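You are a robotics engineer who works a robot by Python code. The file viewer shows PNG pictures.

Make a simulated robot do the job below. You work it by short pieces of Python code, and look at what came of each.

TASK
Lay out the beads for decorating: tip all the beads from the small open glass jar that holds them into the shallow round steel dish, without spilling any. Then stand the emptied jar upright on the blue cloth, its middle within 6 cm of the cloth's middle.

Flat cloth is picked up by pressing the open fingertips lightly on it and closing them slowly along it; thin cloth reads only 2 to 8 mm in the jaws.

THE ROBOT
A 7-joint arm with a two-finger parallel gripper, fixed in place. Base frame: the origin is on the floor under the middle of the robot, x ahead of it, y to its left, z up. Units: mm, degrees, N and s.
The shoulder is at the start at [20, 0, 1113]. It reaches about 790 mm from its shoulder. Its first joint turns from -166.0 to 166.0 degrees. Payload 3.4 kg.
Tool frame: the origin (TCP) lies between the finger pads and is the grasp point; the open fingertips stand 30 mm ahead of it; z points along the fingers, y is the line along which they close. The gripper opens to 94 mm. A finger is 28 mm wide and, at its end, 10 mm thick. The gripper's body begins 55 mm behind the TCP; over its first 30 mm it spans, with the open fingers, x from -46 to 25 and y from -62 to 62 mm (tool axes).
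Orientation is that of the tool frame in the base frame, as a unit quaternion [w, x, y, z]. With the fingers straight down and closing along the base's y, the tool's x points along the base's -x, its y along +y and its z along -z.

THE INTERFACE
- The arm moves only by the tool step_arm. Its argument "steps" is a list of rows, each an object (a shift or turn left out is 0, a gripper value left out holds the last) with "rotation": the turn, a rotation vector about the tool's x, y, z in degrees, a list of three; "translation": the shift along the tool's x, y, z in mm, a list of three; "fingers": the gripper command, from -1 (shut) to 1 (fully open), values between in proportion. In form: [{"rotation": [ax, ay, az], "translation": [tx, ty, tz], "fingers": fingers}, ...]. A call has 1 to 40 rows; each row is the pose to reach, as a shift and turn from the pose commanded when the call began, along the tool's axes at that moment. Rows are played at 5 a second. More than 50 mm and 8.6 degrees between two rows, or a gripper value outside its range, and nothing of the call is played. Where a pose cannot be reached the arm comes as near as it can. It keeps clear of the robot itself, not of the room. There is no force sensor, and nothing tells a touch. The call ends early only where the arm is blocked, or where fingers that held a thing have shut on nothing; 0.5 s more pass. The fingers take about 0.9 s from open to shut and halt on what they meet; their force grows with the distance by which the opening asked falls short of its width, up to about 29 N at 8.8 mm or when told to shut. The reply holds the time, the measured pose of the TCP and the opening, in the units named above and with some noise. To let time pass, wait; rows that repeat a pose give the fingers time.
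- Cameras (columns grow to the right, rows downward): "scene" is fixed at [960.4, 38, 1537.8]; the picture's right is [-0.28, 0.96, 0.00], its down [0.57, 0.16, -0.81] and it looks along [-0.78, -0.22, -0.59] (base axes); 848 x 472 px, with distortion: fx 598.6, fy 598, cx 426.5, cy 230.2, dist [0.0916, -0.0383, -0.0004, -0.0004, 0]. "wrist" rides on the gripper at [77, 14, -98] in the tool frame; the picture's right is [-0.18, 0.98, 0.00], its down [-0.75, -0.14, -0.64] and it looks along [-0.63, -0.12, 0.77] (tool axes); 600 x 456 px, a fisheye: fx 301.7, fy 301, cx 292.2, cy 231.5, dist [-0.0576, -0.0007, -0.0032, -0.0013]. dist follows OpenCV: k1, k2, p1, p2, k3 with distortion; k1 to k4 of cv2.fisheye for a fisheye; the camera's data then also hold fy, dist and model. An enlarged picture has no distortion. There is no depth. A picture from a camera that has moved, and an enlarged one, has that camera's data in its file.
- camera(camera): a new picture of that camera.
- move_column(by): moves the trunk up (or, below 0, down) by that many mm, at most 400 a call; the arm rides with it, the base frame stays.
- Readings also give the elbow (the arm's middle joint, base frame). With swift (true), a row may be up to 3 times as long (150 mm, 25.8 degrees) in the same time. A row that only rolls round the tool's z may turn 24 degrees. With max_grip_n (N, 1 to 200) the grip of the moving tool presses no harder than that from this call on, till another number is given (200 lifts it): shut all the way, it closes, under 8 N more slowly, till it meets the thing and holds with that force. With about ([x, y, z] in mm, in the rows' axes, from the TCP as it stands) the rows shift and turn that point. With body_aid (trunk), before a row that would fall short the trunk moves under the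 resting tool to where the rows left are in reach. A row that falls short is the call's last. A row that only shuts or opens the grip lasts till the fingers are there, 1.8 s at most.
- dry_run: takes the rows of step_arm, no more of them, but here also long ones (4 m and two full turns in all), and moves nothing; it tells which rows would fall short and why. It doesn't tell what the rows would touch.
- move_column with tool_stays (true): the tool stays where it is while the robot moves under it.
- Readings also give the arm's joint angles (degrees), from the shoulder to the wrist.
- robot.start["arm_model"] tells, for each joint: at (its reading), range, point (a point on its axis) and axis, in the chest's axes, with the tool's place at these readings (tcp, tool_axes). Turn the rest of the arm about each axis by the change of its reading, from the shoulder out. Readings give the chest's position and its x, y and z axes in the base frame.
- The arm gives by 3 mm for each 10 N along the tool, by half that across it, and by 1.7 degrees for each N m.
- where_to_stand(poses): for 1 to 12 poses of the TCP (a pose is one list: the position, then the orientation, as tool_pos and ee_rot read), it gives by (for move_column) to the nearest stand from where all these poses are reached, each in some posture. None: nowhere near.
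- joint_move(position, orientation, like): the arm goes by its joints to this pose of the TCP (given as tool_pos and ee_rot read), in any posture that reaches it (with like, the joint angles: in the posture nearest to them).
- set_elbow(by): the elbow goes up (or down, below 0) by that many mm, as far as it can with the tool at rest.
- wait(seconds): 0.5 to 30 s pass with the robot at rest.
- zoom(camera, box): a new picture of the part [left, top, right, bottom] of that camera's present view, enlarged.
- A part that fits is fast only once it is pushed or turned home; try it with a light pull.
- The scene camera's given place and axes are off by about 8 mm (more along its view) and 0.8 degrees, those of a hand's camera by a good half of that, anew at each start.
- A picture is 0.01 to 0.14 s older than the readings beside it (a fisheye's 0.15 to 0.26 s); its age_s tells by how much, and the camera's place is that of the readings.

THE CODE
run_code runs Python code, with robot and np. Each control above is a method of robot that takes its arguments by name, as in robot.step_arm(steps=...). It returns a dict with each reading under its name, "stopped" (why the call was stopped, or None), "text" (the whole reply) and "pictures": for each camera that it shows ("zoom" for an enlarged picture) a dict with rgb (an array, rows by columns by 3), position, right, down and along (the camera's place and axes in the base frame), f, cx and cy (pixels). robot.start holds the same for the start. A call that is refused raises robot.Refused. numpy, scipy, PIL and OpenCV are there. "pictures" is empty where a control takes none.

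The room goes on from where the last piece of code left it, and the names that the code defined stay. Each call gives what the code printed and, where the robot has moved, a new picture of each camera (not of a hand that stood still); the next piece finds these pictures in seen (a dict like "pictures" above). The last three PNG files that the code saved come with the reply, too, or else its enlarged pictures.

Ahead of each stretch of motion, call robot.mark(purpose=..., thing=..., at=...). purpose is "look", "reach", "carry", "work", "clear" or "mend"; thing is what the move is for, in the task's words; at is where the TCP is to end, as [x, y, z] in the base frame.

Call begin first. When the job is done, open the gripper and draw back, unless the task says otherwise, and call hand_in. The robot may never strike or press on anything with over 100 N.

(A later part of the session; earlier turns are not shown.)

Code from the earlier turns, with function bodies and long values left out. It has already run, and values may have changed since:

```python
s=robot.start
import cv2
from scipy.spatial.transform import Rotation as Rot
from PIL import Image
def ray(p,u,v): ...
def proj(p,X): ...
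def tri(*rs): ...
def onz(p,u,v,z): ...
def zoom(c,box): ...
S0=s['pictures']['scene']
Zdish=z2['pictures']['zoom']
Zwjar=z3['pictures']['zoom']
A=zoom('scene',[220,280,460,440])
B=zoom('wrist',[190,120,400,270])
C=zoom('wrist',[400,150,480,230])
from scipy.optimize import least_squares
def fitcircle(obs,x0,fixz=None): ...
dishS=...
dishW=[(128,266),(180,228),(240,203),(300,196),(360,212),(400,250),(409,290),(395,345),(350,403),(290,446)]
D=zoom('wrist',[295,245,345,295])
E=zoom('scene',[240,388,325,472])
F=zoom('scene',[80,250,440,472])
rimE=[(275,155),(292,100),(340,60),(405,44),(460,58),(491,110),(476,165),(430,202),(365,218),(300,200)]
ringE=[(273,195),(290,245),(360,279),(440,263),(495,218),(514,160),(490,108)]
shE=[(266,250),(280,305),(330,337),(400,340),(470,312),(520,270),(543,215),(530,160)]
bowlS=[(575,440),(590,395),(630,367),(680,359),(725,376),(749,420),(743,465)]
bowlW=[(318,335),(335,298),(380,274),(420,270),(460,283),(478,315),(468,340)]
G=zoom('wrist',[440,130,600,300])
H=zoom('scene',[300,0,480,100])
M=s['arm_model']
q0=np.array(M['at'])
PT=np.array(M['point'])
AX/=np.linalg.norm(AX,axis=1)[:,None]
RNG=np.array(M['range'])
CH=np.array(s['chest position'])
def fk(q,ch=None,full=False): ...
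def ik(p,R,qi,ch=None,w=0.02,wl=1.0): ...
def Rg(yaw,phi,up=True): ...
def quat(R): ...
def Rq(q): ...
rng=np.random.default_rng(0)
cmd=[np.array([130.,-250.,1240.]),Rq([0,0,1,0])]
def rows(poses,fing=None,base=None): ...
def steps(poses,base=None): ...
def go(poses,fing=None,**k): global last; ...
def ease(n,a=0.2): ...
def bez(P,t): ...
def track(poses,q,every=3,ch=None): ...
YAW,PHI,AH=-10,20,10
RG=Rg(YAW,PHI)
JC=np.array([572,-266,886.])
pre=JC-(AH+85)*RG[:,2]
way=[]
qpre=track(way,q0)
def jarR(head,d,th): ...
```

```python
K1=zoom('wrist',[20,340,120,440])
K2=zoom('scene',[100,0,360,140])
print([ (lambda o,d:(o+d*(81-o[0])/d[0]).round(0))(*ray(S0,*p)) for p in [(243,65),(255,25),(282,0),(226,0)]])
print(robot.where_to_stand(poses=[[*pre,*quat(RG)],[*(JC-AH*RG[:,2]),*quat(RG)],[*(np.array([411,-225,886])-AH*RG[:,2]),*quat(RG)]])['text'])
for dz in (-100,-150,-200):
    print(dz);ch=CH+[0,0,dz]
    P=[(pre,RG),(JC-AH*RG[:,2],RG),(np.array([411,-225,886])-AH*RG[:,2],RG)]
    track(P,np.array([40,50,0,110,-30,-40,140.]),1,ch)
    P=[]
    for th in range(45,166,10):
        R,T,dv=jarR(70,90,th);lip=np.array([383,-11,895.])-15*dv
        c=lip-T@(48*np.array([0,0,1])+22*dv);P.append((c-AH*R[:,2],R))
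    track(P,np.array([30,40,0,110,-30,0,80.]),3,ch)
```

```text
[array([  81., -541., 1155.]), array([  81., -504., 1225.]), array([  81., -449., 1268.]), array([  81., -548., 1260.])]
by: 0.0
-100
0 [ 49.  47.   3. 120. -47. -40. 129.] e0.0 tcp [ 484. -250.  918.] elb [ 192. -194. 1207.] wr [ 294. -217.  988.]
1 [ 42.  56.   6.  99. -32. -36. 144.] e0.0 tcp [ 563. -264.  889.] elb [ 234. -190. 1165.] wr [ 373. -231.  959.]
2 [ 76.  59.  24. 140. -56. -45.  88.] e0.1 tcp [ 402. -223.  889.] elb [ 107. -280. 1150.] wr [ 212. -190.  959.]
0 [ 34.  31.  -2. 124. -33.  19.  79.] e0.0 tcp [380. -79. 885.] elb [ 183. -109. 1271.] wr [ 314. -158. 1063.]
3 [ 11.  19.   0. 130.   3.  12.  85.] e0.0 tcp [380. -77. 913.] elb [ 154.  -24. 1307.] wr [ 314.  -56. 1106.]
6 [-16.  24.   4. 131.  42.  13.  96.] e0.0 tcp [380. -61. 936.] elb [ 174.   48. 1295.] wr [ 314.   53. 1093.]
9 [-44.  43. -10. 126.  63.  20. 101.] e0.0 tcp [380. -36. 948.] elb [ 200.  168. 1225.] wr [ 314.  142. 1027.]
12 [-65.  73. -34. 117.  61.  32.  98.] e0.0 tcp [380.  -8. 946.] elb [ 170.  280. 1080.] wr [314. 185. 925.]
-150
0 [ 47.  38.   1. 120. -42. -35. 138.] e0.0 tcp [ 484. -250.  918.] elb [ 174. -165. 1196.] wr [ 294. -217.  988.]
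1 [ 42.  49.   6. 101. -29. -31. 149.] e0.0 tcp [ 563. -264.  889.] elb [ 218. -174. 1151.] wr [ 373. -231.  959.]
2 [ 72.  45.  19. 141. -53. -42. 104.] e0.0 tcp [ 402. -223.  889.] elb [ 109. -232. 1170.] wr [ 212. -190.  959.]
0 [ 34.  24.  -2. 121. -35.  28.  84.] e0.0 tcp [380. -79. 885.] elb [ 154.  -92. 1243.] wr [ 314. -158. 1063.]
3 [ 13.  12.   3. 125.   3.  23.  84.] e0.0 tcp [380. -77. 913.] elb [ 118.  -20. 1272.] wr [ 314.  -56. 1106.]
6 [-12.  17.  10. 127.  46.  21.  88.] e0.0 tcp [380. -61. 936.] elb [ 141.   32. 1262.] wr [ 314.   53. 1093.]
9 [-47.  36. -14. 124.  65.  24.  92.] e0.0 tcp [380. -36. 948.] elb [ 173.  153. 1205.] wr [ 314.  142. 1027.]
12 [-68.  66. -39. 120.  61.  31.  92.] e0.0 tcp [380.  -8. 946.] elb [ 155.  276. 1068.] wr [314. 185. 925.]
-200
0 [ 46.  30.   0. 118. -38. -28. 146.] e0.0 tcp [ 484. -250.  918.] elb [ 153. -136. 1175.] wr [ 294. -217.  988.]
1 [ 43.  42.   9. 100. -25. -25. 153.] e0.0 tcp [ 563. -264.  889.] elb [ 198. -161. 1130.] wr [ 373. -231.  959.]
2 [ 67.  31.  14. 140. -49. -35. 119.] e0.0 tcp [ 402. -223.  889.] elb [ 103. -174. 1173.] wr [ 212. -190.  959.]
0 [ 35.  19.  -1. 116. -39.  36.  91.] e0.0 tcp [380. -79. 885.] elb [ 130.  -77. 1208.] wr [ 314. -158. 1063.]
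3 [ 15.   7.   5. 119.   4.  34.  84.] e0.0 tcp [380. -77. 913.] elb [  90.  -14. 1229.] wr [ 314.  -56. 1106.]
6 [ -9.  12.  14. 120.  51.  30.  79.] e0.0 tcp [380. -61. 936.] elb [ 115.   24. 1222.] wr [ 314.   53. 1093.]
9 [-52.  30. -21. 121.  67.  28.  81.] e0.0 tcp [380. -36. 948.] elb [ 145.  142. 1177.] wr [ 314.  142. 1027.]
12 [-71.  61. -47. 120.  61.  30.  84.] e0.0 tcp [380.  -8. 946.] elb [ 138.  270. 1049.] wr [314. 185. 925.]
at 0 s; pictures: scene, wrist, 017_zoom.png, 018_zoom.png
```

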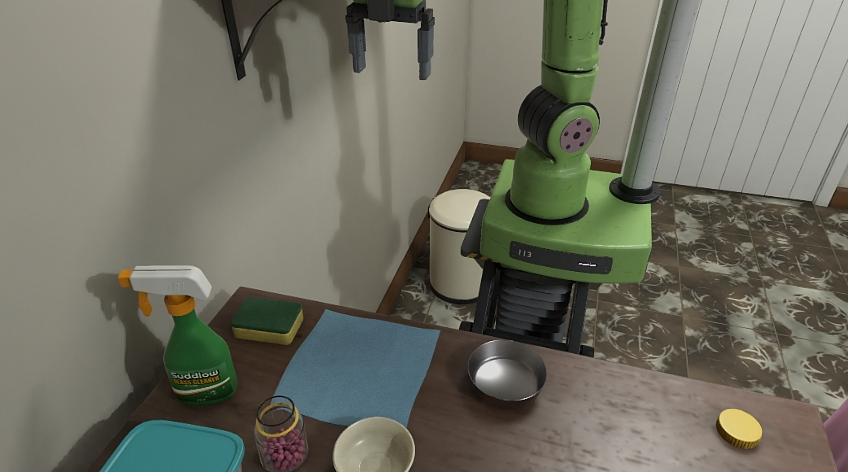

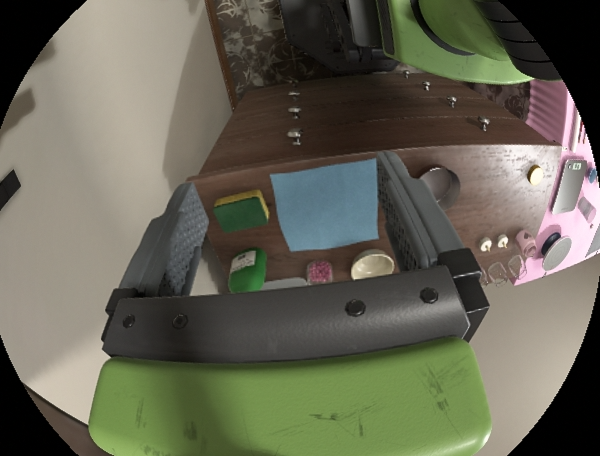

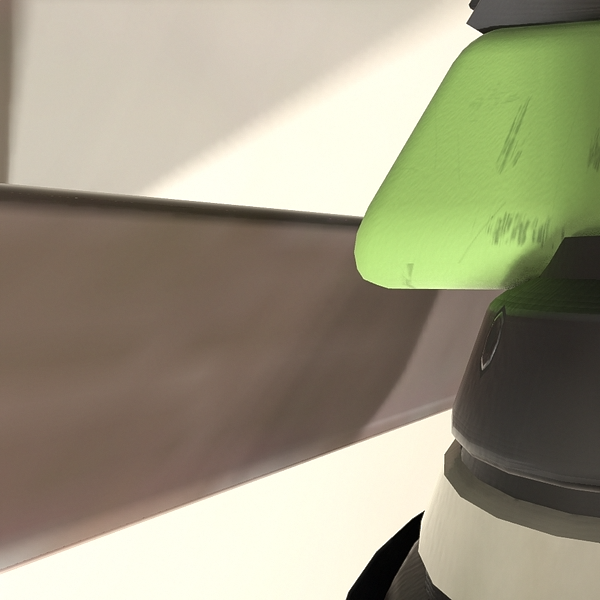

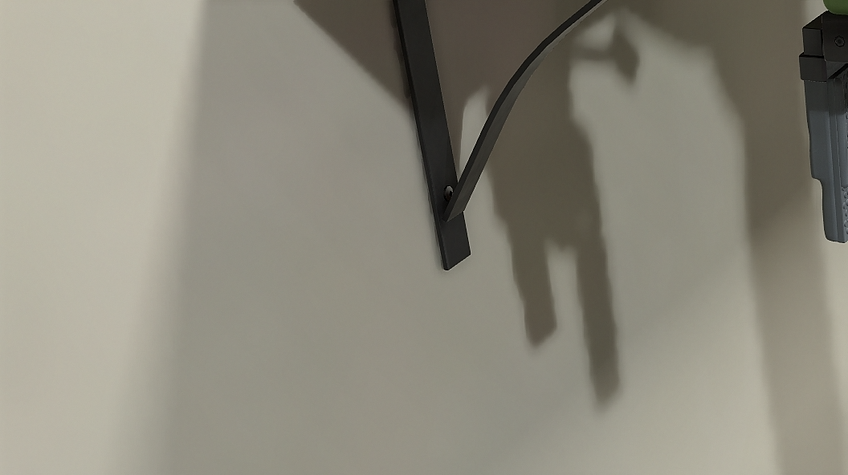

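```python
def wayin(yaw,phi,sgn,n,ctrl=([230,-170,1200],[380,-215,1000]),back=85,lin=False):
    Rr=Rg(yaw,phi);pr=JC-(AH+back)*Rr[:,2];w=[]
    for t in (np.arange(1,n+1)/n if lin else ease(n,0.18)):
        R=Rg(yaw*t,90+(phi-90)*t)@Rot.from_euler('z',-sgn*180*(1-t),degrees=True).as_matrix()
        w.append((bez([cmd[0],*ctrl,pr],t),R))
    return w
for yaw,phi,sgn in ((-10,20,1),(-10,25,1),(0,20,1),(0,25,1),(-20,20,1),(-10,20,-1),(-20,20,-1),(-10,30,1)):
    w=wayin(yaw,phi,sgn,30);Rr=Rg(yaw,phi)
    w+=[(JC-(AH+b)*Rr[:,2],Rr) for b in (60,30,0)]
    print(yaw,phi,sgn,robot.dry_run(steps=rows(w))['text'])
```

```text
-10 20 1 would fall short: row 27, 28, 29, 30, 31 (row 27: joint 5, 7 at its end (1 is at the shoulder); short by 1.0 mm and 21.0 degrees; another posture of the arm reaches the last pose; with body_aid the robot looks for a place from which the rows are in reach)
-10 25 1 would fall short: row 27, 28, 29, 30, 31 (row 27: joint 5, 7 at its end (1 is at the shoulder); short by 2.0 mm and 20.0 degrees; another posture of the arm reaches the last pose; with body_aid the robot looks for a place from which the rows are in reach)
0 20 1 would fall short: row 30 (row 30: joint 2, 5 at its end (1 is at the shoulder); short by 2.0 mm and 29.0 degrees; another posture of the arm reaches the last pose; with body_aid the robot looks for a place from which the rows are in reach)
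0 25 1 would fall short: row 30, 31, 32 (row 30: joint 5, 7 at its end (1 is at the shoulder); short by 1.0 mm and 29.0 degrees; another posture of the arm reaches the last pose; with body_aid the robot looks for a place from which the rows are in reach)
-20 20 1 would fall short: row 25, 26, 27 (row 25: joint 5, 7 at its end (1 is at the shoulder); short by 1.0 mm and 17.0 degrees; another posture of the arm reaches the last pose; with body_aid the robot looks for a place from which the rows are in reach)
-10 20 -1 would fall short: row 21, 22, 23, 24, 25, 26, 27, 28, 29, 30, 31, 32, 33 (row 21: joint 2, 7 at its end (1 is at the shoulder); short by 10.0 mm and 3.0 degrees; another posture of the arm reaches the last pose; with body_aid the robot looks for a place from which the rows are in reach)
-20 20 -1 would fall short: row 23, 24, 25, 26, 27, 28, 29, 30, 31, 32, 33 (row 23: joint 7 at its end (1 is at the shoulder); short by 19.0 mm and 7.0 degrees; another posture of the arm reaches the last pose; with body_aid the robot looks for a place from which the rows are in reach)
-10 30 1 would fall short: row 27, 28, 29, 30, 31 (row 27: joint 5, 7 at its end (1 is at the shoulder); short by 1.0 mm and 18.0 degrees; another posture of the arm reaches the last pose; with body_aid the robot looks for a place from which the rows are in reach)
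at 0 s; pictures: scene, wrist
```

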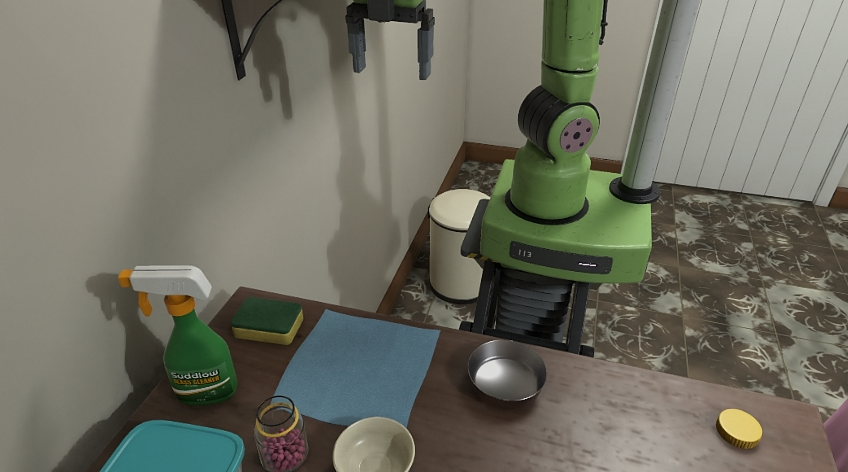

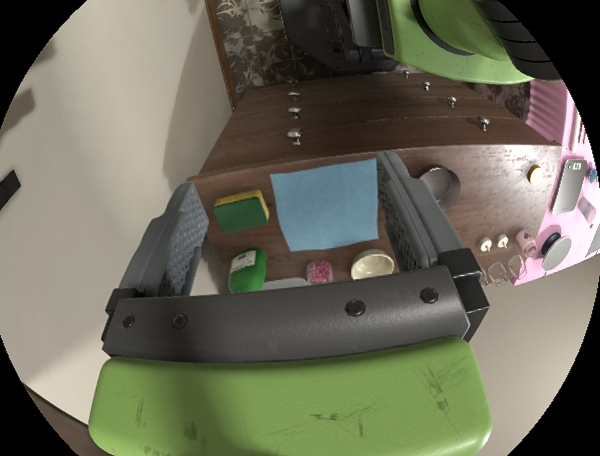

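```python
def jac(q,ch=None):
    p,R=fk(q,ch);Jm=np.zeros((6,7))
    for i in range(7):
        dq=np.zeros(7);dq[i]=1e-3;pp,RR=fk(q+dq,ch)
        Jm[:3,i]=(pp-p)/1e-3;Jm[3:,i]=Rot.from_matrix(RR@R.T).as_rotvec()*200/1e-3
    return p,R,Jm
def mn(poses,q,every=3,ch=None,pr=True):
    q=np.array(q,float);Q=[]
    for i,(p,R) in enumerate(poses):
        for it in range(12):
            pp,RR,Jm=jac(q,ch);e=np.r_[p-pp,Rot.from_matrix(R@RR.T).as_rotvec()*200]
            if np.linalg.norm(e)<.05:break
            dq=Jm.T@np.linalg.solve(Jm@Jm.T+1e-3*np.eye(6),e);q=np.clip(q+dq*min(1,4/np.abs(dq).max()),RNG[:,0],RNG[:,1])
        Q.append(q)
        if pr and (i%every==0 or i==len(poses)-1):
            pts=fk(q,ch,True)[2];print(i,q.round(0),'e%.1f'%np.linalg.norm(e),'tcp',p.round(0),'elb',pts[3].round(0),'wr',pts[5].round(0))
    return np.array(Q)
np.set_printoptions(suppress=True,linewidth=160)
_=mn(wayin(-10,20,1,30),q0)
print('joint line')
for t in np.linspace(0,1,11):
    p,R,pts=fk(q0+(qpre-q0)*t,full=True);print(p.round(0),'cam',(p+R@[77,14,-98]).round(0),'wr',pts[5].round(0),'elb',pts[3].round(0))
```

```text
0 [ 51.  -4. -12. 100.   6.  84. -69.] e0.0 tcp [ 131. -249. 1240.] elb [  22.  -14. 1437.] wr [ 130. -249. 1445.]
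3 [ 43.  -6. -22. 103. -10.  80. -44.] e0.0 tcp [ 149. -237. 1231.] elb [  11.   -9. 1437.] wr [ 134. -237. 1436.]
6 [ 35.  -7. -27. 112. -19.  68. -10.] e0.0 tcp [ 187. -219. 1206.] elb [   2.   -6. 1437.] wr [ 143. -217. 1406.]
9 [ 32.  -6. -28. 121. -23.  51.  16.] e0.0 tcp [ 230. -208. 1169.] elb [   9.  -12. 1437.] wr [ 157. -205. 1361.]
12 [ 31.   0. -29. 129. -28.  30.  38.] e0.0 tcp [ 275. -205. 1126.] elb [  38.  -30. 1435.] wr [ 175. -198. 1305.]
15 [ 32.  11. -29. 135. -35.   8.  57.] e0.0 tcp [ 321. -209. 1079.] elb [  90.  -63. 1423.] wr [ 196. -197. 1241.]
18 [ 35.  26. -26. 136. -45. -13.  74.] e0.0 tcp [ 367. -216. 1031.] elb [ 152. -109. 1388.] wr [ 219. -199. 1172.]
21 [ 38.  42. -21. 132. -55. -31.  88.] e0.0 tcp [ 411. -228.  985.] elb [ 202. -156. 1330.] wr [ 245. -205. 1103.]
24 [ 41.  57. -14. 123. -62. -43. 103.] e0.0 tcp [ 454. -240.  944.] elb [ 232. -193. 1262.] wr [ 272. -212. 1036.]
27 [ 43.  65.  -9. 114. -65. -48. 114.] e0.0 tcp [ 479. -249.  922.] elb [ 242. -211. 1218.] wr [ 291. -216.  996.]
29 [ 43.  67.  -9. 113. -65. -49. 116.] e0.0 tcp [ 484. -250.  918.] elb [ 243. -214. 1210.] wr [ 294. -217.  988.]
joint line
[ 129. -250. 1241.] cam [  52. -237. 1339.] wr [ 129. -250. 1446.] elb [  23.  -14. 1437.]
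[ 173. -290. 1200.] cam [  97. -255. 1293.] wr [ 167. -274. 1404.] elb [  48.  -45. 1433.]
[ 223. -317. 1156.] cam [ 146. -264. 1240.] wr [ 201. -290. 1358.] elb [  73.  -75. 1424.]
[ 275. -329. 1111.] cam [ 199. -263. 1186.] wr [ 230. -300. 1309.] elb [  97. -103. 1410.]
[ 327. -327. 1068.] cam [ 253. -251. 1136.] wr [ 254. -303. 1258.] elb [ 121. -130. 1392.]
[ 375. -314. 1031.] cam [ 307. -233. 1099.] wr [ 272. -300. 1208.] elb [ 143. -154. 1370.]
[ 416. -295. 1000.] cam [ 356. -215. 1075.] wr [ 286. -292. 1158.] elb [ 164. -176. 1344.]
[ 449. -275.  975.] cam [ 395. -205. 1064.] wr [ 295. -278. 1110.] elb [ 182. -195. 1315.]
[ 472. -260.  956.] cam [ 420. -209. 1059.] wr [ 298. -261. 1066.] elb [ 199. -210. 1282.]
[ 484. -251.  939.] cam [ 428. -227. 1048.] wr [ 298. -240. 1025.] elb [ 212. -223. 1247.]
[ 484. -250.  918.] cam [ 417. -253. 1024.] wr [ 294. -217.  988.] elb [ 224. -232. 1210.]
at 0 s; pictures: none, as the robot has not moved
```

```python
def job(yaw,dz,head=70,d=90,pyaw=10):
    Rr=Rg(yaw,PHI);up=np.array([0,0,dz]);pr=JC-(AH+85)*Rr[:,2]+up;w=[]
    for t in np.arange(1,11)/10:
        R=Rg(yaw*t,90+(PHI-90)*t)@Rot.from_euler('z',-180*(1-t),degrees=True).as_matrix()
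        w.append((bez([cmd[0],[230,-170,1200+dz*.2],[380,-215,1000+dz*.8],pr],t),R))
    w+=[(JC-(AH+b)*Rr[:,2]+up,Rr) for b in (40,0)] #11,12
    w+=[(JC-AH*Rr[:,2]+up+[0,0,70],Rr)] #13
    for t in (.33,.66): #14,15
        R,T,dv=jarR(yaw+(head-yaw)*t,yaw+(head-yaw)*t+d-head,45*t*t)
        w.append(((JC+[0,0,70])*(1-t)+np.array([380,-80,940])*t+up,R))
    pp=[]
    for th,zl in ((45,950),(75,910),(100,890),(120,885),(140,885),(160,900)): #16-21
        R,T,dv=jarR(head,d,th);lip=np.array([383,-11,zl])-15*dv
        c=lip-T@(48*np.array([0,0,1])+22*dv);pp.append((c-AH*R[:,2]+up,R))
    w+=pp+pp[-2::-1] #22-26
    R,T,dv=jarR((head+pyaw)/2,(head+pyaw)/2+d-head,15);w.append((np.array([400,-170,940])+up,R)) #27
    R=Rg(pyaw,PHI)
    w+=[(np.array([411,-225,zz])-AH*R[:,2]+up,R) for zz in (930,887)] #28,29
    w+=[(np.array([411,-225,980])-(AH+30)*R[:,2]+up,R)]
    return w
for dz in (0,100,150,200):
    for yaw,pyaw in ((-10,10),(0,30),(0,50)):
        print(dz,yaw,pyaw,robot.dry_run(steps=rows(job(yaw,dz,pyaw=pyaw)))['text'])
```

```text
0 -10 10 would fall short: row 14 (row 14: the arm is stretched; short by 40.0 mm and 177.0 degrees; another posture of the arm reaches the last pose; with body_aid the robot looks for a place from which the rows are in reach)
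0 0 30 would fall short: row 10, 11, 14 (row 10: joint 5, 7 at its end (1 is at the shoulder); short by 4.0 mm and 33.0 degrees; another posture of the arm reaches the last pose; with body_aid the robot looks for a place from which the rows are in reach)
0 0 50 would fall short: row 10, 11, 14 (row 10: joint 5, 7 at its end (1 is at the shoulder); short by 4.0 mm and 33.0 degrees; another posture of the arm reaches the last pose; with body_aid the robot looks for a place from which the rows are in reach)
100 -10 10 would fall short: row 10, 11, 14, 15 (row 10: joint 5, 7 at its end (1 is at the shoulder); short by 2.0 mm and 21.0 degrees; another posture of the arm reaches the last pose; with body_aid the robot looks for a place from which the rows are in reach)
100 0 30 would fall short: row 10, 11, 12, 13, 14, 15 (row 10: joint 5, 7 at its end (1 is at the shoulder); short by 3.0 mm and 34.0 degrees; another posture of the arm reaches the last pose; with body_aid the robot looks for a place from which the rows are in reach)
100 0 50 would fall short: row 10, 11, 12, 13, 14, 15 (row 10: joint 5, 7 at its end (1 is at the shoulder); short by 3.0 mm and 34.0 degrees; another posture of the arm reaches the last pose; with body_aid the robot looks for a place from which the rows are in reach)
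150 -10 10 would fall short: row 10, 11, 14, 15, 16, 17, 18, 19, 20, 21, 22, 23, 24, 25, 26, 27, 28, 29, 30 (row 10: joint 5, 7 at its end (1 is at the shoulder); short by 2.0 mm and 20.0 degrees; another posture of the arm reaches the last pose; with body_aid the robot looks for a place from which the rows are in reach)
150 0 30 would fall short: row 10, 11, 12, 13, 14, 15, 16 (row 10: joint 5, 7 at its end (1 is at the shoulder); short by 3.0 mm and 33.0 degrees; another posture of the arm reaches the last pose; with body_aid the robot looks for a place from which the rows are in reach)
150 0 50 would fall short: row 10, 11, 12, 13, 14, 15, 16 (row 10: joint 5, 7 at its end (1 is at the shoulder); short by 3.0 mm and 33.0 degrees; another posture of the arm reaches the last pose; with body_aid the robot looks for a place from which the rows are in reach)
200 -10 10 would fall short: row 10, 11, 14, 15, 16, 17, 18, 19, 20, 21, 22, 23, 24, 25, 26, 27, 28, 29, 30 (row 10: joint 5, 7 at its end (1 is at the shoulder); short by 2.0 mm and 18.0 degrees; another posture of the arm reaches the last pose; with body_aid the robot looks for a place from which the rows are in reach)
200 0 30 would fall short: row 10, 11, 12, 13, 14, 15, 16, 17, 18, 19, 20, 21, 22, 23, 24, 25, 26, 27, 28, 29, 30 (row 10: joint 5, 7 at its end (1 is at the shoulder); short by 3.0 mm and 29.0 degrees; another posture of the arm reaches the last pose; with body_aid the robot looks for a place from which the rows are in reach)
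200 0 50 would fall short: row 10, 11, 12, 13, 14, 15, 16, 17, 18, 19, 20, 21, 22, 23, 24, 25, 26, 27, 28, 29, 30 (row 10: joint 5, 7 at its end (1 is at the shoulder); short by 3.0 mm and 29.0 degrees; another posture of the arm reaches the last pose; with body_aid the robot looks for a place from which the rows are in reach)
at 0 s; pictures: scene, wrist
```

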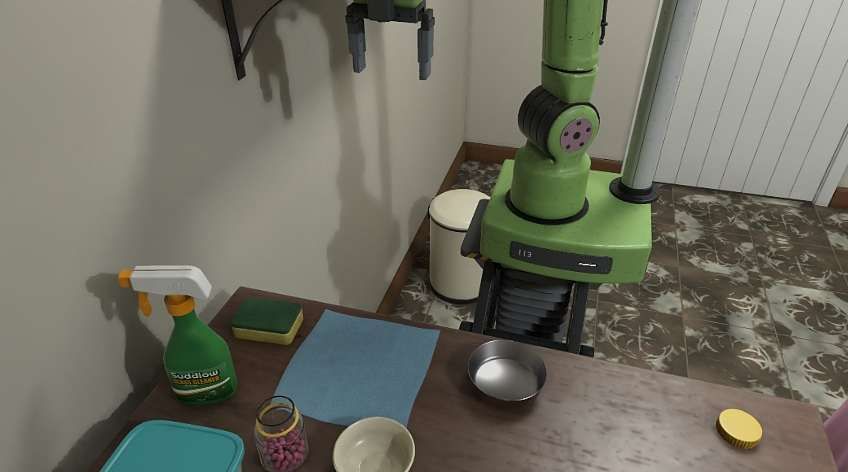

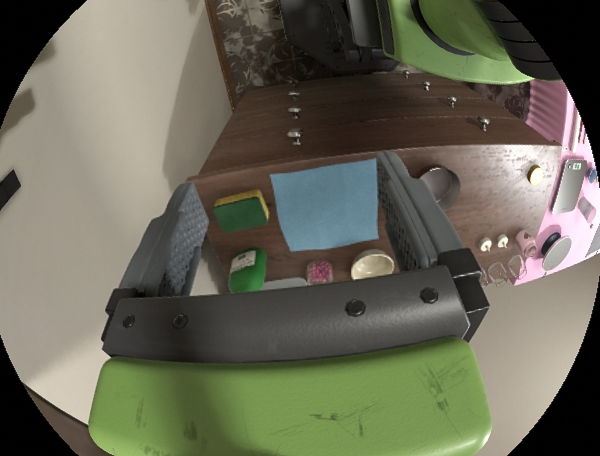

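```python
def rows(poses,fing=None,base=None):
    p0,R0=base or cmd;out=[];prev=np.zeros(3)
    for i,(p,R) in enumerate(poses):
        v=np.degrees(Rot.from_matrix(R0.T@R).as_rotvec());n=np.linalg.norm(v)
        if n>1:
            v2=v*(n-360)/n
            if np.linalg.norm(v2-prev)<np.linalg.norm(v-prev):v=v2
        prev=v
        r={'translation':(R0.T@(p-p0)).tolist(),'rotation':v.tolist()}
        if fing is not None: r['fingers']=float(fing[i] if np.ndim(fing) else fing)
        out.append(r)
    return out
print(robot.dry_run(steps=rows(way))['text'])
for dz in (0,100):
    for yaw,pyaw in ((-10,10),(-10,30),(-10,50)):
        print(dz,yaw,pyaw,robot.dry_run(steps=rows(job(yaw,dz,pyaw=pyaw)))['text'])
_=mn(job(-10,0,pyaw=30),q0,1)
```

```text
every row is in reach
0 -10 10 every row is in reach
0 -10 30 every row is in reach
0 -10 50 every row is in reach
100 -10 10 every row is in reach
100 -10 30 every row is in reach
100 -10 50 every row is in reach
0 [ 39.  -7. -25. 106. -15.  76. -30.] e0.0 tcp [ 161. -230. 1223.] elb [   7.   -7. 1437.] wr [ 136. -229. 1427.]
1 [ 34.  -7. -28. 113. -20.  65.  -5.] e0.0 tcp [ 195. -216. 1199.] elb [   2.   -6. 1437.] wr [ 146. -214. 1398.]
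2 [ 32.  -6. -28. 121. -23.  50.  17.] e0.0 tcp [ 231. -208. 1168.] elb [   9.  -12. 1437.] wr [ 158. -204. 1360.]
3 [ 31.  -1. -29. 128. -27.  33.  35.] e0.0 tcp [ 268. -205. 1133.] elb [  32.  -26. 1436.] wr [ 172. -199. 1314.]
4 [ 32.   7. -29. 133. -33.  15.  51.] e0.0 tcp [ 306. -207. 1095.] elb [  71.  -50. 1429.] wr [ 188. -197. 1263.]
5 [ 33.  18. -28. 136. -40.  -3.  66.] e0.0 tcp [ 343. -212. 1055.] elb [ 121.  -84. 1409.] wr [ 207. -198. 1208.]
6 [ 36.  31. -24. 135. -48. -19.  78.] e0.0 tcp [ 381. -220. 1016.] elb [ 169. -124. 1372.] wr [ 227. -201. 1151.]
7 [ 38.  44. -20. 131. -56. -33.  90.] e0.0 tcp [ 417. -229.  979.] elb [ 207. -162. 1322.] wr [ 249. -206. 1094.]
8 [ 41.  56. -14. 123. -62. -42. 103.] e0.0 tcp [ 452. -240.  946.] elb [ 231. -192. 1265.] wr [ 271. -211. 1039.]
9 [ 43.  67.  -9. 113. -65. -49. 116.] e0.0 tcp [ 484. -250.  918.] elb [ 243. -214. 1210.] wr [ 294. -217.  988.]
10 [ 39.  69.  -7. 101. -52. -48. 132.] e0.0 tcp [ 526. -258.  903.] elb [ 261. -198. 1199.] wr [ 336. -224.  973.]
11 [ 37.  72.  -5.  91. -41. -44. 143.] e0.0 tcp [ 563. -264.  889.] elb [ 273. -190. 1181.] wr [ 373. -231.  959.]
12 [ 36.  60.  -5.  97. -38. -40. 147.] e0.0 tcp [ 563. -264.  959.] elb [ 258. -177. 1243.] wr [ 373. -231. 1029.]
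13 [ 42.  61. -10. 101. -65. -18. 118.] e0.0 tcp [ 509. -205.  951.] elb [ 237. -205. 1238.] wr [ 329. -255. 1036.]
14 [ 37.  55. -18. 107. -67.   5. 102.] e0.0 tcp [ 445. -143.  945.] elb [ 238. -178. 1273.] wr [ 319. -244. 1072.]
15 [ 17.  41. -28. 124. -49.  11.  76.] e0.0 tcp [380. -79. 940.] elb [ 241.  -83. 1335.] wr [ 314. -158. 1118.]
16 [-11.  37. -33. 133. -17.  -6.  85.] e0.0 tcp [380. -77. 928.] elb [ 237.   25. 1353.] wr [ 314.  -56. 1121.]
17 [-37.  46. -35. 134.  10.  -7. 106.] e0.0 tcp [380. -65. 928.] elb [ 232.  135. 1319.] wr [ 314.   36. 1094.]
18 [-52.  58. -35. 129.  25.   5. 117.] e0.0 tcp [380. -49. 934.] elb [ 214.  213. 1262.] wr [ 314.  102. 1056.]
19 [-61.  72. -34. 121.  35.  20. 119.] e0.0 tcp [380. -31. 939.] elb [ 191.  266. 1187.] wr [ 314.  153. 1002.]
20 [-67.  86. -37. 111.  44.  35. 112.] e0.0 tcp [380. -12. 952.] elb [ 165.  290. 1108.] wr [314. 182. 949.]
21 [-61.  72. -34. 121.  35.  20. 119.] e0.0 tcp [380. -31. 939.] elb [ 191.  265. 1188.] wr [ 314.  153. 1002.]
22 [-51.  58. -34. 129.  25.   5. 117.] e0.0 tcp [380. -49. 934.] elb [ 214.  213. 1262.] wr [ 314.  102. 1056.]
23 [-37.  45. -34. 134.  10.  -7. 106.] e0.0 tcp [380. -65. 928.] elb [ 232.  134. 1319.] wr [ 314.   36. 1094.]
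24 [-11.  37. -32. 133. -17.  -6.  85.] e0.0 tcp [380. -77. 928.] elb [ 237.   24. 1353.] wr [ 314.  -56. 1121.]
25 [ 17.  41. -27. 124. -49.  11.  76.] e0.0 tcp [380. -79. 940.] elb [ 240.  -84. 1335.] wr [ 314. -158. 1118.]
26 [ 47.  60. -17. 102. -75.  17.  95.] e0.0 tcp [ 400 -170  940] elb [ 212. -223. 1247.] wr [ 284. -295. 1054.]
27 [ 60.  69. -11.  99. -82.   6. 101.] e0.0 tcp [ 403. -230.  933.] elb [ 171. -273. 1197.] wr [ 236. -326. 1003.]
28 [ 60.  76. -11.  94. -81.   5.  99.] e0.0 tcp [ 403. -230.  890.] elb [ 173. -281. 1158.] wr [ 236. -326.  960.]
29 [ 63.  60. -13. 103. -84.  12. 105.] e0.3 tcp [ 378. -244.  994.] elb [ 145. -266. 1247.] wr [ 212. -340. 1064.]
at 0 s; pictures: scene, wrist
```

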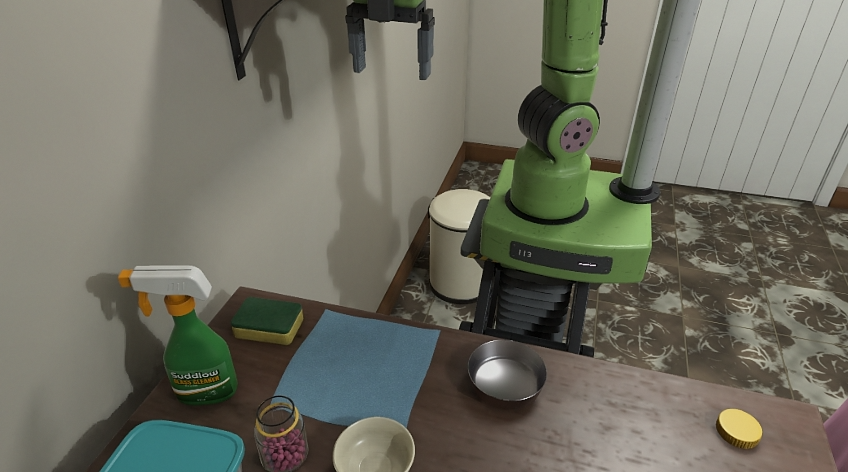

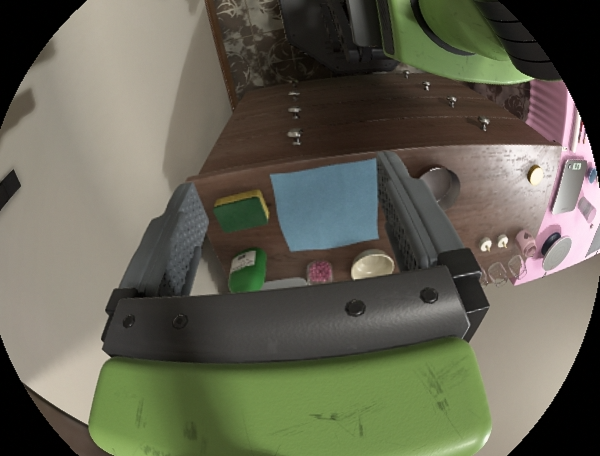

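```python
robot.mark(purpose='reach',thing='small open glass jar with the beads',at=(JC-AH*RG[:,2]).round(0).tolist())
r=go(way,[1.0]*20+[0.72]*14)
```

```text
time: 7.8
tool_pos: [485.3, -252.6, 919.1]
ee_rot: [0.05, 0.816, -0.072, 0.572]
width: 81.2
joint angles: [43.4, 66.3, -8.3, 113.2, -65.5, -48.7, 115.7]
elbow: [241.6, -215.5, 1212.3]
joints allow a turn about the tool's z of: [60.0, -290.0]
trunk travel left (down, up): [-233.0, 153.0]
chest position: [1.1, -0.9, 1112.3]
chest axes: [[1.0, 0.0, -0.0013], [0.0, 1.0, 0.0004], [0.0013, -0.0004, 1.0]]
err [ 1.2 -2.1  0.6] [ 0.  -0.1 -0.1]
at 8 s; pictures: scene, wrist
```

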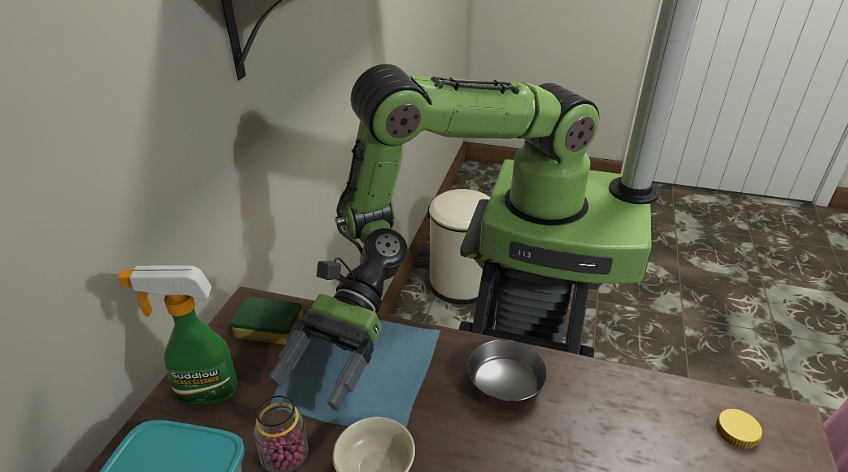

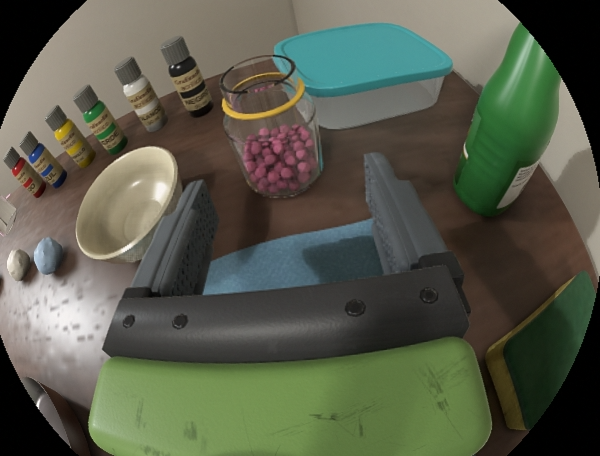

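```python
W1=seen['wrist'];S1=seen['scene'];r1=r
L1=zoom('wrist',[195,40,355,205])
L2=zoom('scene',[250,230,430,420])
L3=zoom('scene',[260,320,380,420])
print({a:b for a,b in L1.items() if a!='rgb'})
```

```text
{'position': array([ 417.7, -254.1, 1023.9]), 'right': array([-0.2339, -0.9567, -0.1733]), 'down': array([-0.8223,  0.2897, -0.4897]), 'along': array([ 0.5187,  0.028 , -0.8545]), 'f': 832.5, 'cx': 363.9, 'cy': 673.6, 'age_s': 0.172}
at 8 s; pictures: 053_zoom.png, 054_zoom.png, 055_zoom.png
```

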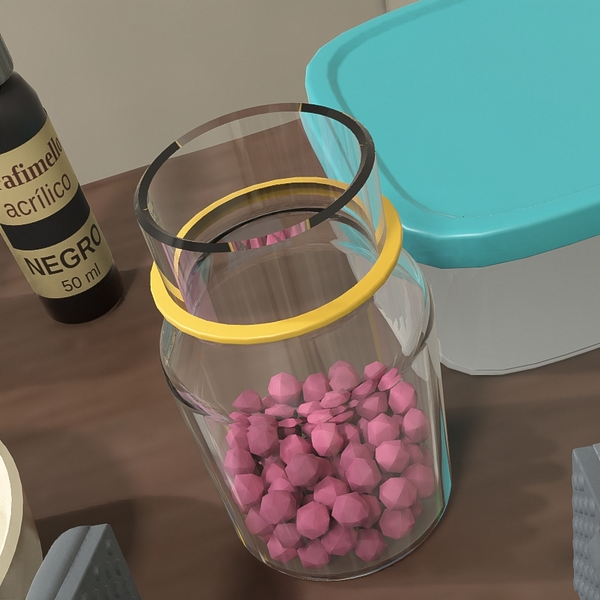

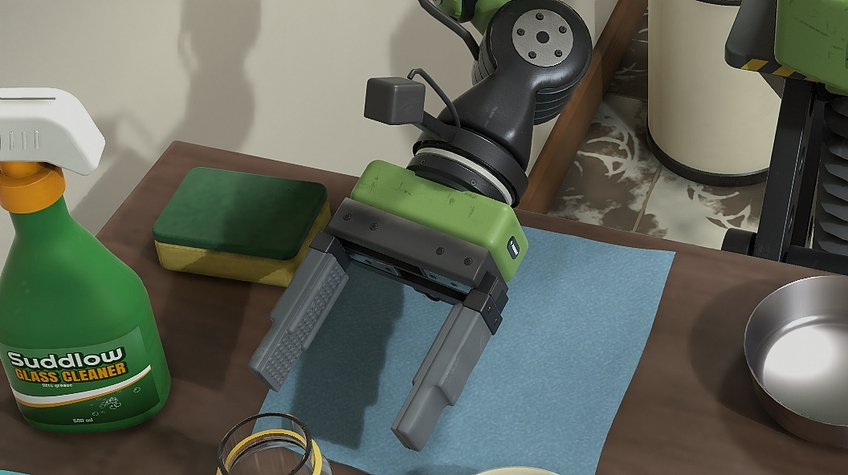

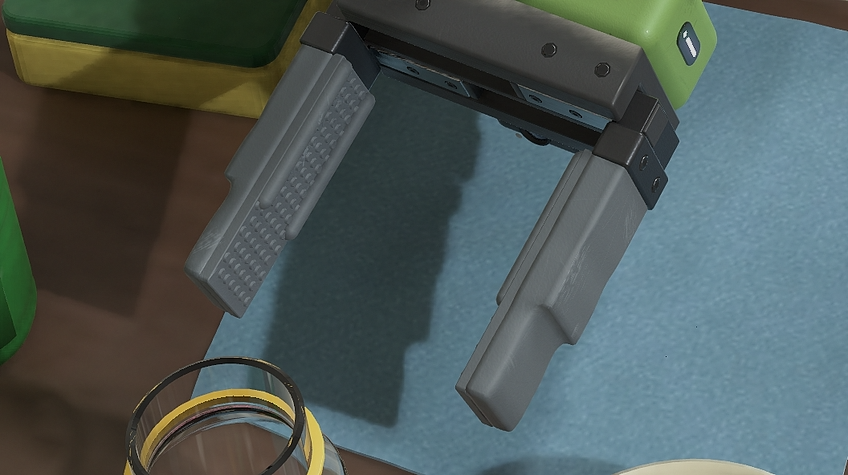

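```python
p1=np.array(r1['tool_pos']);R1=Rq(r1['ee_rot'])
tips=[p1+R1@[0,sy*40.6,30] for sy in (1,-1)]
print('tips scene',proj(L3,tips).round(0),'wrist',proj(W1,tips).round(0),'cam',proj(L2,p1+R1@[77,14,-98]).round(0))
offs=[]
for T_,uv in zip(tips,[(226,303),(471,406)]):
    o,d=ray(L3,*uv);q=o+d*((T_-o)@d);offs.append(T_-q);print('off',(T_-q).round(1))
rimW=[(134,205),(150,165),(200,125),(250,107),(300,102),(350,116),(376,150),(362,190),(320,223),(260,247),(200,251),(155,238)]
ringW=[(150,280),(165,315),(210,340),(270,341),(330,323),(380,285),(403,235),(392,205)]
baseW=[(245,545),(280,571),(330,580),(380,570),(420,545),(445,512)]
shW=[(161,350),(175,395),(215,420),(380,388),(420,350),(435,305),(420,268)]
off=np.mean(offs,0)
def sh(p,off): 
    p=dict(p);p['position']=p['position']+off;return p
for o_ in (0*off,off):
    print('rim',fitcircle([(L1,rimW),(sh(E,o_),rimE)],[570,-266,935,22]))
    print('ring',fitcircle([(L1,ringW),(sh(E,o_),ringE)],[570,-266,918,25]))
    print('base',fitcircle([(L1,baseW),(sh(E,o_),[(310,425),(330,455),(480,470),(540,430),(570,360)])],[570,-266,850,29]))
for n,pts,zs in (('rim',rimW,(930,935,940)),('ring',ringW,(915,920,925)),('sh',shW,(900,905,910)),('base',baseW,(845,850,855,860))):
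    for zz in zs:print(n,zz,fitcircle([(L1,pts)],[570,-266,zz,25],zz)[0][[0,1,3]])
print('box lid edge',[[onz(L1,*p,zz) for p in [(303,90),(400,245),(450,267),(599,235)]] for zz in (895,905)])
print('box base',[onz(L1,*p,850) for p in [(443,365),(500,375),(599,352)]])
print(tri(ray(L1,405,235),ray(sh(E,off),205,320)))
```

```text
tips scene [[222. 278.]
 [467. 383.]] wrist [[375. 173.]
 [217. 198.]] cam [[388. 114.]]
off [-4.3 -2.8  4.5]
off [-4.  -2.5  3.8]
rim (array([ 574.1, -257.4,  943.7,   22.3]), array([ 0.5,  0.5,  0.8,  0.5, -0.2, -1.1, -0.4,  0.4,  0.4,  0.7,  0.4,  0.5,  0.4,  0.3, -0.1, -0.4, -0.6, -1.1, -0.4, -0.7, -0.7,  0.1]))
ring (array([ 574.1, -257.4,  927.5,   25. ]), array([ 1.6,  0.6,  0.6,  0.5,  0.4, -0.3, -0.4, -0.4,  0.8,  0.2, -0.3, -0.7, -0.8, -1. , -0.9]))
base (array([ 573.6, -257.5,  861.3,   29.8]), array([ 0.9,  0.7,  0.6,  0.4, -0.3, -1. ,  0.4,  0.5, -0.4, -0.2, -1.5]))
rim (array([ 568.8, -258.9,  946.5,   22. ]), array([ 1.7,  1.3,  0.8, -0.3, -1.6, -3.1, -2.3, -1. , -0.3,  0.7,  1.1,  1.6,  2.5,  2.5,  1.6,  0.3, -1. , -2.4, -1.8, -1.4, -0.4,  1.6]))
ring (array([ 569.8, -258.6,  930.6,   24.5]), array([ 2.3,  1.7,  1.7,  1.2,  0.6, -0.8, -1.7, -2. ,  3. ,  1.6, -0.4, -1.9, -2.3, -2. , -0.8]))
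base (array([ 569.7, -258.8,  867.5,   30.3]), array([ 1.4,  1.6,  1.4,  0.8, -0.6, -2.2,  0.8,  1. , -0.5, -0.8, -2.7]))
rim 930 [ 600.7 -257.4   26.4]
rim 935 [ 590.9 -257.2   25. ]
rim 940 [ 581.2 -257.    23.6]
ring 915 [ 594.6 -257.    28.7]
ring 920 [ 586.5 -256.9   27.4]
ring 925 [ 578.3 -256.7   26.1]
sh 900 [ 590.4 -256.8   32.9]
sh 905 [ 583.5 -256.7   31.6]
sh 910 [ 576.5 -256.6   30.3]
base 845 [ 588.3 -256.6   32.2]
base 850 [ 583.6 -256.5   31.3]
base 855 [ 578.8 -256.4   30.4]
base 860 [ 574.  -256.4   29.5]
box lid edge [[array([ 705.3, -281.3,  895. ]), array([ 614.7, -288.5,  895. ]), array([ 600.1, -297.3,  895. ]), array([ 594.6, -332.9,  895. ])], [array([ 683. , -279.2,  905. ]), array([ 599.4, -285.8,  905. ]), array([ 586., -294.,  905.]), array([ 580.9, -326.8,  905. ])]]
box base [array([ 619.8, -297.1,  850. ]), array([ 608.4, -311.2,  850. ]), array([ 605.2, -340.3,  850. ])]
(array([ 599.2, -290.1,  908.6]), [3.2, 3.2])
at 8 s; pictures: none, as the robot has not moved
```

```python
L4=zoom('wrist',[170,110,430,330])
L5=zoom('wrist',[470,260,590,420])
L6=zoom('wrist',[60,130,200,275])
for sy in (1,-1):print(proj(L4,[p1+R1@[x,sy*40.6,30] for x in (12,0,-12)]).round(0))
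```

```text
[[448. 163.]
 [449. 210.]
 [449. 252.]]
[[109. 221.]
 [126. 262.]
 [141. 299.]]
at 8 s; pictures: 056_zoom.png, 057_zoom.png, 058_zoom.png
```

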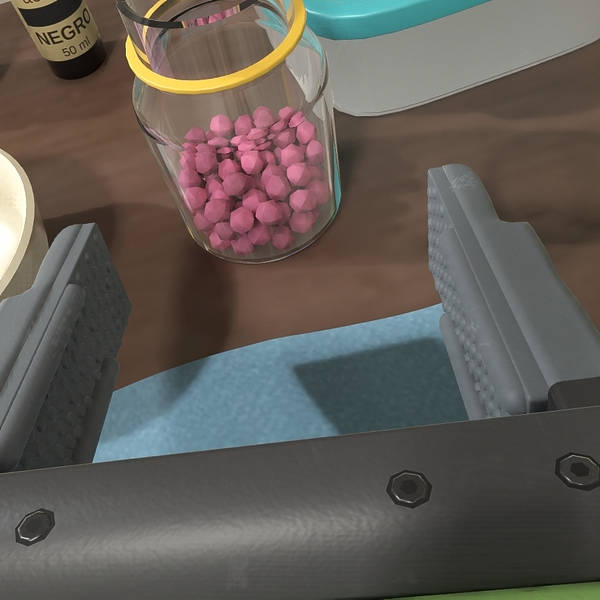

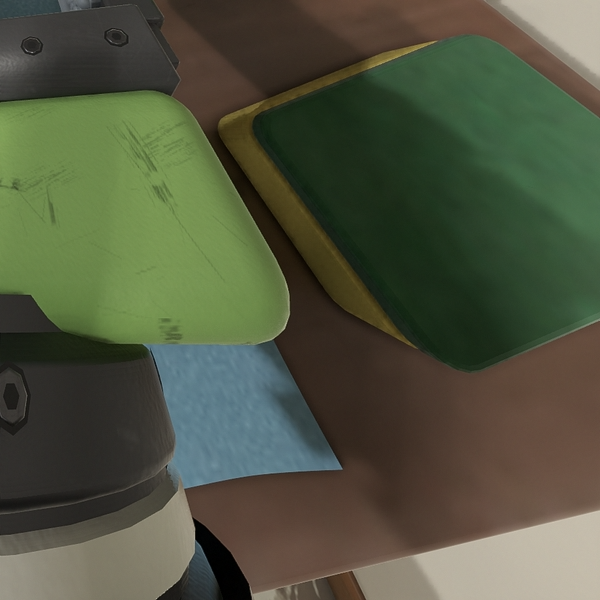

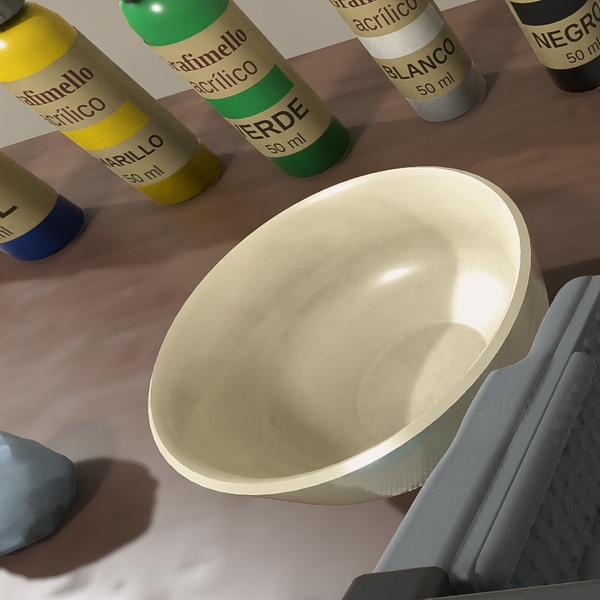

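```python
p0_=np.array(s['tool_pos']);R0_=Rq(s['ee_rot'])
def adj(p,x,Rt=None):
    p=dict(p)
    if Rt is None: dt=x[0:3];dR=Rot.from_rotvec(np.radians(x[3:6])).as_matrix()
    else: dt=Rt@x[6:9];dR=Rot.from_rotvec(Rt@np.radians(x[9:12])).as_matrix()
    p['position']=p['position']+dt
    for k in('right','down','along'):p[k]=dR@p[k]
    return p
def pres(p,uv,X,sig):
    o,d=ray(p,*uv);v=X-o;return (v-d*(v@d))/sig
def cres(p,pts,c,sig):
    out=[]
    for uv in pts:
        o,d=ray(p,*uv);q=o+d*(c[2]-o[2])/d[2];v=q[:2]-c[:2];n=np.linalg.norm(v)
        tg=np.array([-v[1],v[0],0])/n;nn=np.cross(tg,d);nn/=np.linalg.norm(nn)
        out.append((n-c[3])*abs(nn[:2]@v/n)/sig)
    return np.array(out)
bowlW1=[(148,410),(165,340),(220,262),(300,200),(380,170),(450,168),(505,192),(531,250),(510,330),(460,395),(390,455),(310,488),(240,494),(180,475)]
def resid(x):
    w=x[12];c1=x[13:16];c2=np.r_[x[16:18],x[15]];jx=x[18:20]
    rim=np.r_[jx,x[20:22]];base=np.r_[jx,x[22:24]];dish=x[24:28];bowl=x[28:32];tz=x[32];dw=x[33]
    Sx=lambda p:adj(p,x);W0x=lambda p:adj(p,x,R0_);W1x=lambda p:adj(p,x,R1)
    r=[x[0:3]/6,x[3:6]/.5,x[6:9]/3,x[9:12]/.3,[(w-13)/2,(tz-30)/.7,dw/.7]]
    T1=lambda sx,sy:p1+R1@[sx*w,sy*(40.6+dw),tz];T0=lambda sx,sy:p0_+R0_@[sx*w,sy*(47+dw),tz]
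    for uv,k in (((429,169),(1,1)),((429,266),(-1,1)),((95,222),(1,-1)),((132,306),(-1,-1))):r.append(pres(W1x(L4),uv,T1(*k),.4))
    for uv,k in (((210,287),(1,1)),((240,318),(-1,1)),((456,388),(1,-1)),((487,424),(-1,-1))):r.append(pres(Sx(L3),uv,T1(*k),1.2))
    for uv,k in (((278,342),(-1,-1)),((309,314),(1,-1)),((562,374),(-1,1))):r.append(pres(Sx(H),uv,T0(*k),1.2))
    r+=[pres(Sx(A),(379,88),c1,.7),pres(W0x(B),(233,259),c1,1.5),pres(W1x(L5),(342,469),c1,1),pres(Sx(A),(722,152),c2,.7),pres(W0x(B),(519,209),c2,2.5)]
    r+=[cres(W1x(L1),rimW,rim,.6),cres(Sx(E),rimE,rim,.6)]
    r+=[cres(W1x(L1),baseW,base,1),cres(Sx(E),[(310,425),(330,455),(480,470),(540,430),(570,360)],base,1.5),cres(W0x(D),[(200,280),(215,248),(250,224),(300,215),(345,226),(378,255)],base,2)]
    r+=[cres(Sx(Zdish),dishS,dish,.7),cres(W0x(C),dishW,dish,2)]
    r+=[cres(Sx(F),bowlS,bowl,1),cres(W1x(L6),bowlW1,bowl,1),cres(W0x(Zwjar),bowlW,bowl,2)]
    return np.concatenate(r)
x0=np.r_[np.zeros(12),13,311,-324,850,309,-127,574,-258,940,22,855,29,383,-11,883,55,563,-145,900,49,30,0]
o=least_squares(resid,x0);X=o.x;sd=np.sqrt(np.diag(np.linalg.inv(o.jac.T@o.jac)))
for n,a,b in (('scene',0,6),('wrist',6,12),('w',12,13),('c1',13,16),('c2',16,18),('jar',18,20),('rim',20,22),('base',22,24),('dish',24,28),('bowl',28,32),('tip',32,34)):print(n,X[a:b].round(1),sd[a:b].round(1))
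print(np.sqrt(np.mean(o.fun**2)),np.abs(o.fun).max())
L1a=adj(L1,X,R1)
for n,pts,zs in (('ring',ringW,(915,920,925,930)),('sh',shW,(900,905,910,915))):
    for zz in zs:print(n,zz,fitcircle([(L1a,pts)],[570,-266,zz,25],zz)[0][[0,1,3]])
print('box lid edge',[[onz(L1a,*p,zz) for p in [(400,245),(450,267),(599,235)]] for zz in (895,905)])
print('box base',[onz(L1a,*p,X[15]-1) for p in [(443,365),(500,375),(599,352)]])
print('box S',[[onz(adj(E,X),*p,zz) for p in [(0,216),(165,260),(200,290),(214,335)]] for zz in (905,915)])
print('cloth',[onz(adj(B,X,R0_),*p,X[15]) for p in[(233,259),(519,209),(520,427),(287,460)]])
```

```text
scene [10.2  5.1 12.7 -0.3  0.4 -0.2] [2.3 3.  3.  0.2 0.2 0.2]
wrist [ 4.7  4.  -3.4  0.  -0.4 -0.5] [0.5 0.4 1.  0.1 0.1 0.1]
w [13.7] [0.2]
c1 [ 308.8 -320.5  861.3] [1.1 0.9 1.4]
c2 [ 305.1 -123.7] [1.5 1. ]
jar [ 571.1 -260.6] [0.8 0.4]
rim [948.   22.5] [0.6 0.2]
base [863.6  29.5] [1.6 0.7]
dish [379.3  -6.7 889.5  55.6] [1.1 0.8 1.2 0.2]
bowl [ 561.7 -140.7  900.1   50. ] [0.9 0.5 0.7 0.3]
tip [29.8  0.6] [0.6 0.2]
0.4680016246699868 2.1165541702354966
ring 915 [ 598.3 -260.9   29.8]
ring 920 [ 590.4 -260.7   28.5]
ring 925 [ 582.4 -260.6   27.2]
ring 930 [ 574.4 -260.4   25.9]
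sh 900 [ 593.1 -260.7   34. ]
sh 905 [ 586.3 -260.6   32.7]
sh 910 [ 579.4 -260.5   31.4]
sh 915 [ 572.6 -260.4   30.1]
box lid edge [[array([ 617.8, -293.4,  895. ]), array([ 603. , -302.7,  895. ]), array([ 597.9, -339.7,  895. ])], [array([ 602.7, -290.8,  905. ]), array([ 589.1, -299.3,  905. ]), array([ 584.3, -333.6,  905. ])]]
box base [array([ 609.3, -299.7,  860.3]), array([ 598.5, -313.4,  860.3]), array([ 595.8, -341.7,  860.3])]
box S [[array([ 586.7, -353.6,  905. ]), array([ 587. , -312.4,  905. ]), array([ 591.8, -301.1,  905. ]), array([ 601. , -292.5,  905. ])], [array([ 592.6, -347.4,  915. ]), array([ 592.9, -306.9,  915. ]), array([ 597.6, -295.8,  915. ]), array([ 606.7, -287.3,  915. ])]]
cloth [array([ 308.3, -320.1,  861.3]), array([ 305.2, -123.3,  861.3]), array([ 504.4, -120. ,  861.3]), array([ 507.9, -317.9,  861.3])]
at 8 s; pictures: none, as the robot has not moved
```

```python
YAW,AH=-15,15
RG=Rg(YAW,PHI);JC=np.array([571.,-260.6,896.])
bias=np.array([-0.8,1.3,-0.3])
pg=JC-AH*RG[:,2]+bias
P=[]
for t in ease(9,0.35):
    P.append((bez([cmd[0],pg-45*RG[:,2],pg],t),Rg(-10+(YAW+10)*min(1,t*1.5),PHI)))
print(steps(P))
robot.mark(purpose='reach',thing='small open glass jar with the beads',at=pg.round(0).tolist())
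r=go(P,0.58)
```

```text
(np.float64(13.583059131068403), np.float64(1.2804878048780508))
time: 9.9
tool_pos: [556.4, -257.1, 900.5]
ee_rot: [0.073, 0.811, -0.109, 0.57]
width: 73.9
joint angles: [34.2, 67.7, -2.9, 98.3, -33.0, -51.0, 149.1]
elbow: [274.3, -173.6, 1202.9]
joints allow a turn about the tool's z of: [100.0, -360.0]
trunk travel left (down, up): [-233.0, 153.0]
chest position: [1.5, -0.7, 1112.7]
chest axes: [[1.0, 0.0, -0.0017], [0.0, 1.0, 0.0003], [0.0017, -0.0003, 1.0]]
err [-0.2 -1.4 -0.3] [ 0.3 -0.2 -0.1]
at 10 s; pictures: scene, wrist
```

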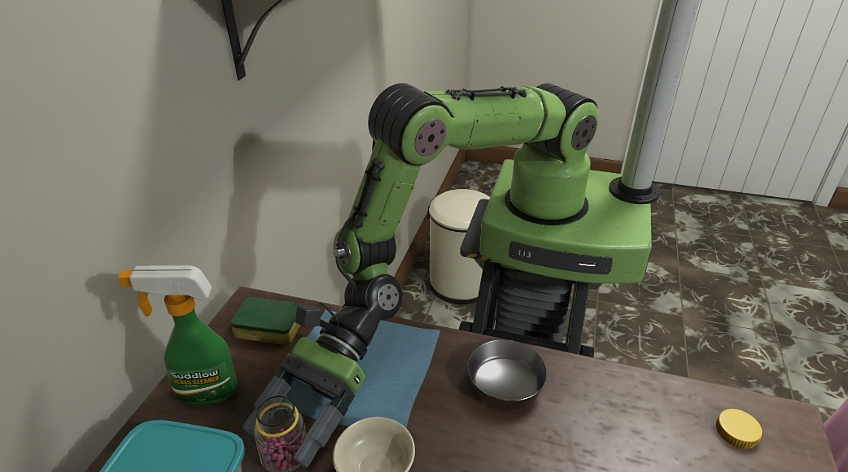

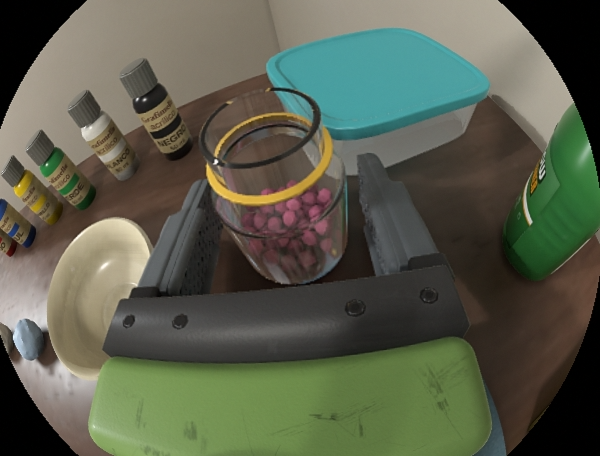

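```python
def circ(c,rad,R=np.eye(3),n=48):
    a=np.linspace(0,2*np.pi,n,endpoint=False);return np.array(c)+(R@np.stack([rad*np.cos(a),rad*np.sin(a),0*a])).T
def overlay(p,ptsl,name):
    im=np.ascontiguousarray(p['rgb']).copy()
    for pts in ptsl:
        for u,v in proj(p,pts):
            if abs(u)<5000 and abs(v)<5000:cv2.circle(im,(int(round(u)),int(round(v))),1,(0,255,0),-1)
    Image.fromarray(im).save(name)
r2=r;p2=np.array(r['tool_pos']);R2=Rq(r['ee_rot'])
N1=zoom('wrist',[170,70,400,300]);N2=zoom('scene',[230,360,370,472])
prof=[(52,22.5),(36,25.4),(20,29.7),(-32.4,29.5)]
cs=[circ(JC+[0,0,h],rr) for h,rr in prof]
overlay(adj(N1,X,R2),cs,'a.png');overlay(adj(N2,X),cs,'b.png')
```

```text
at 10 s; pictures: a.png, b.png
```

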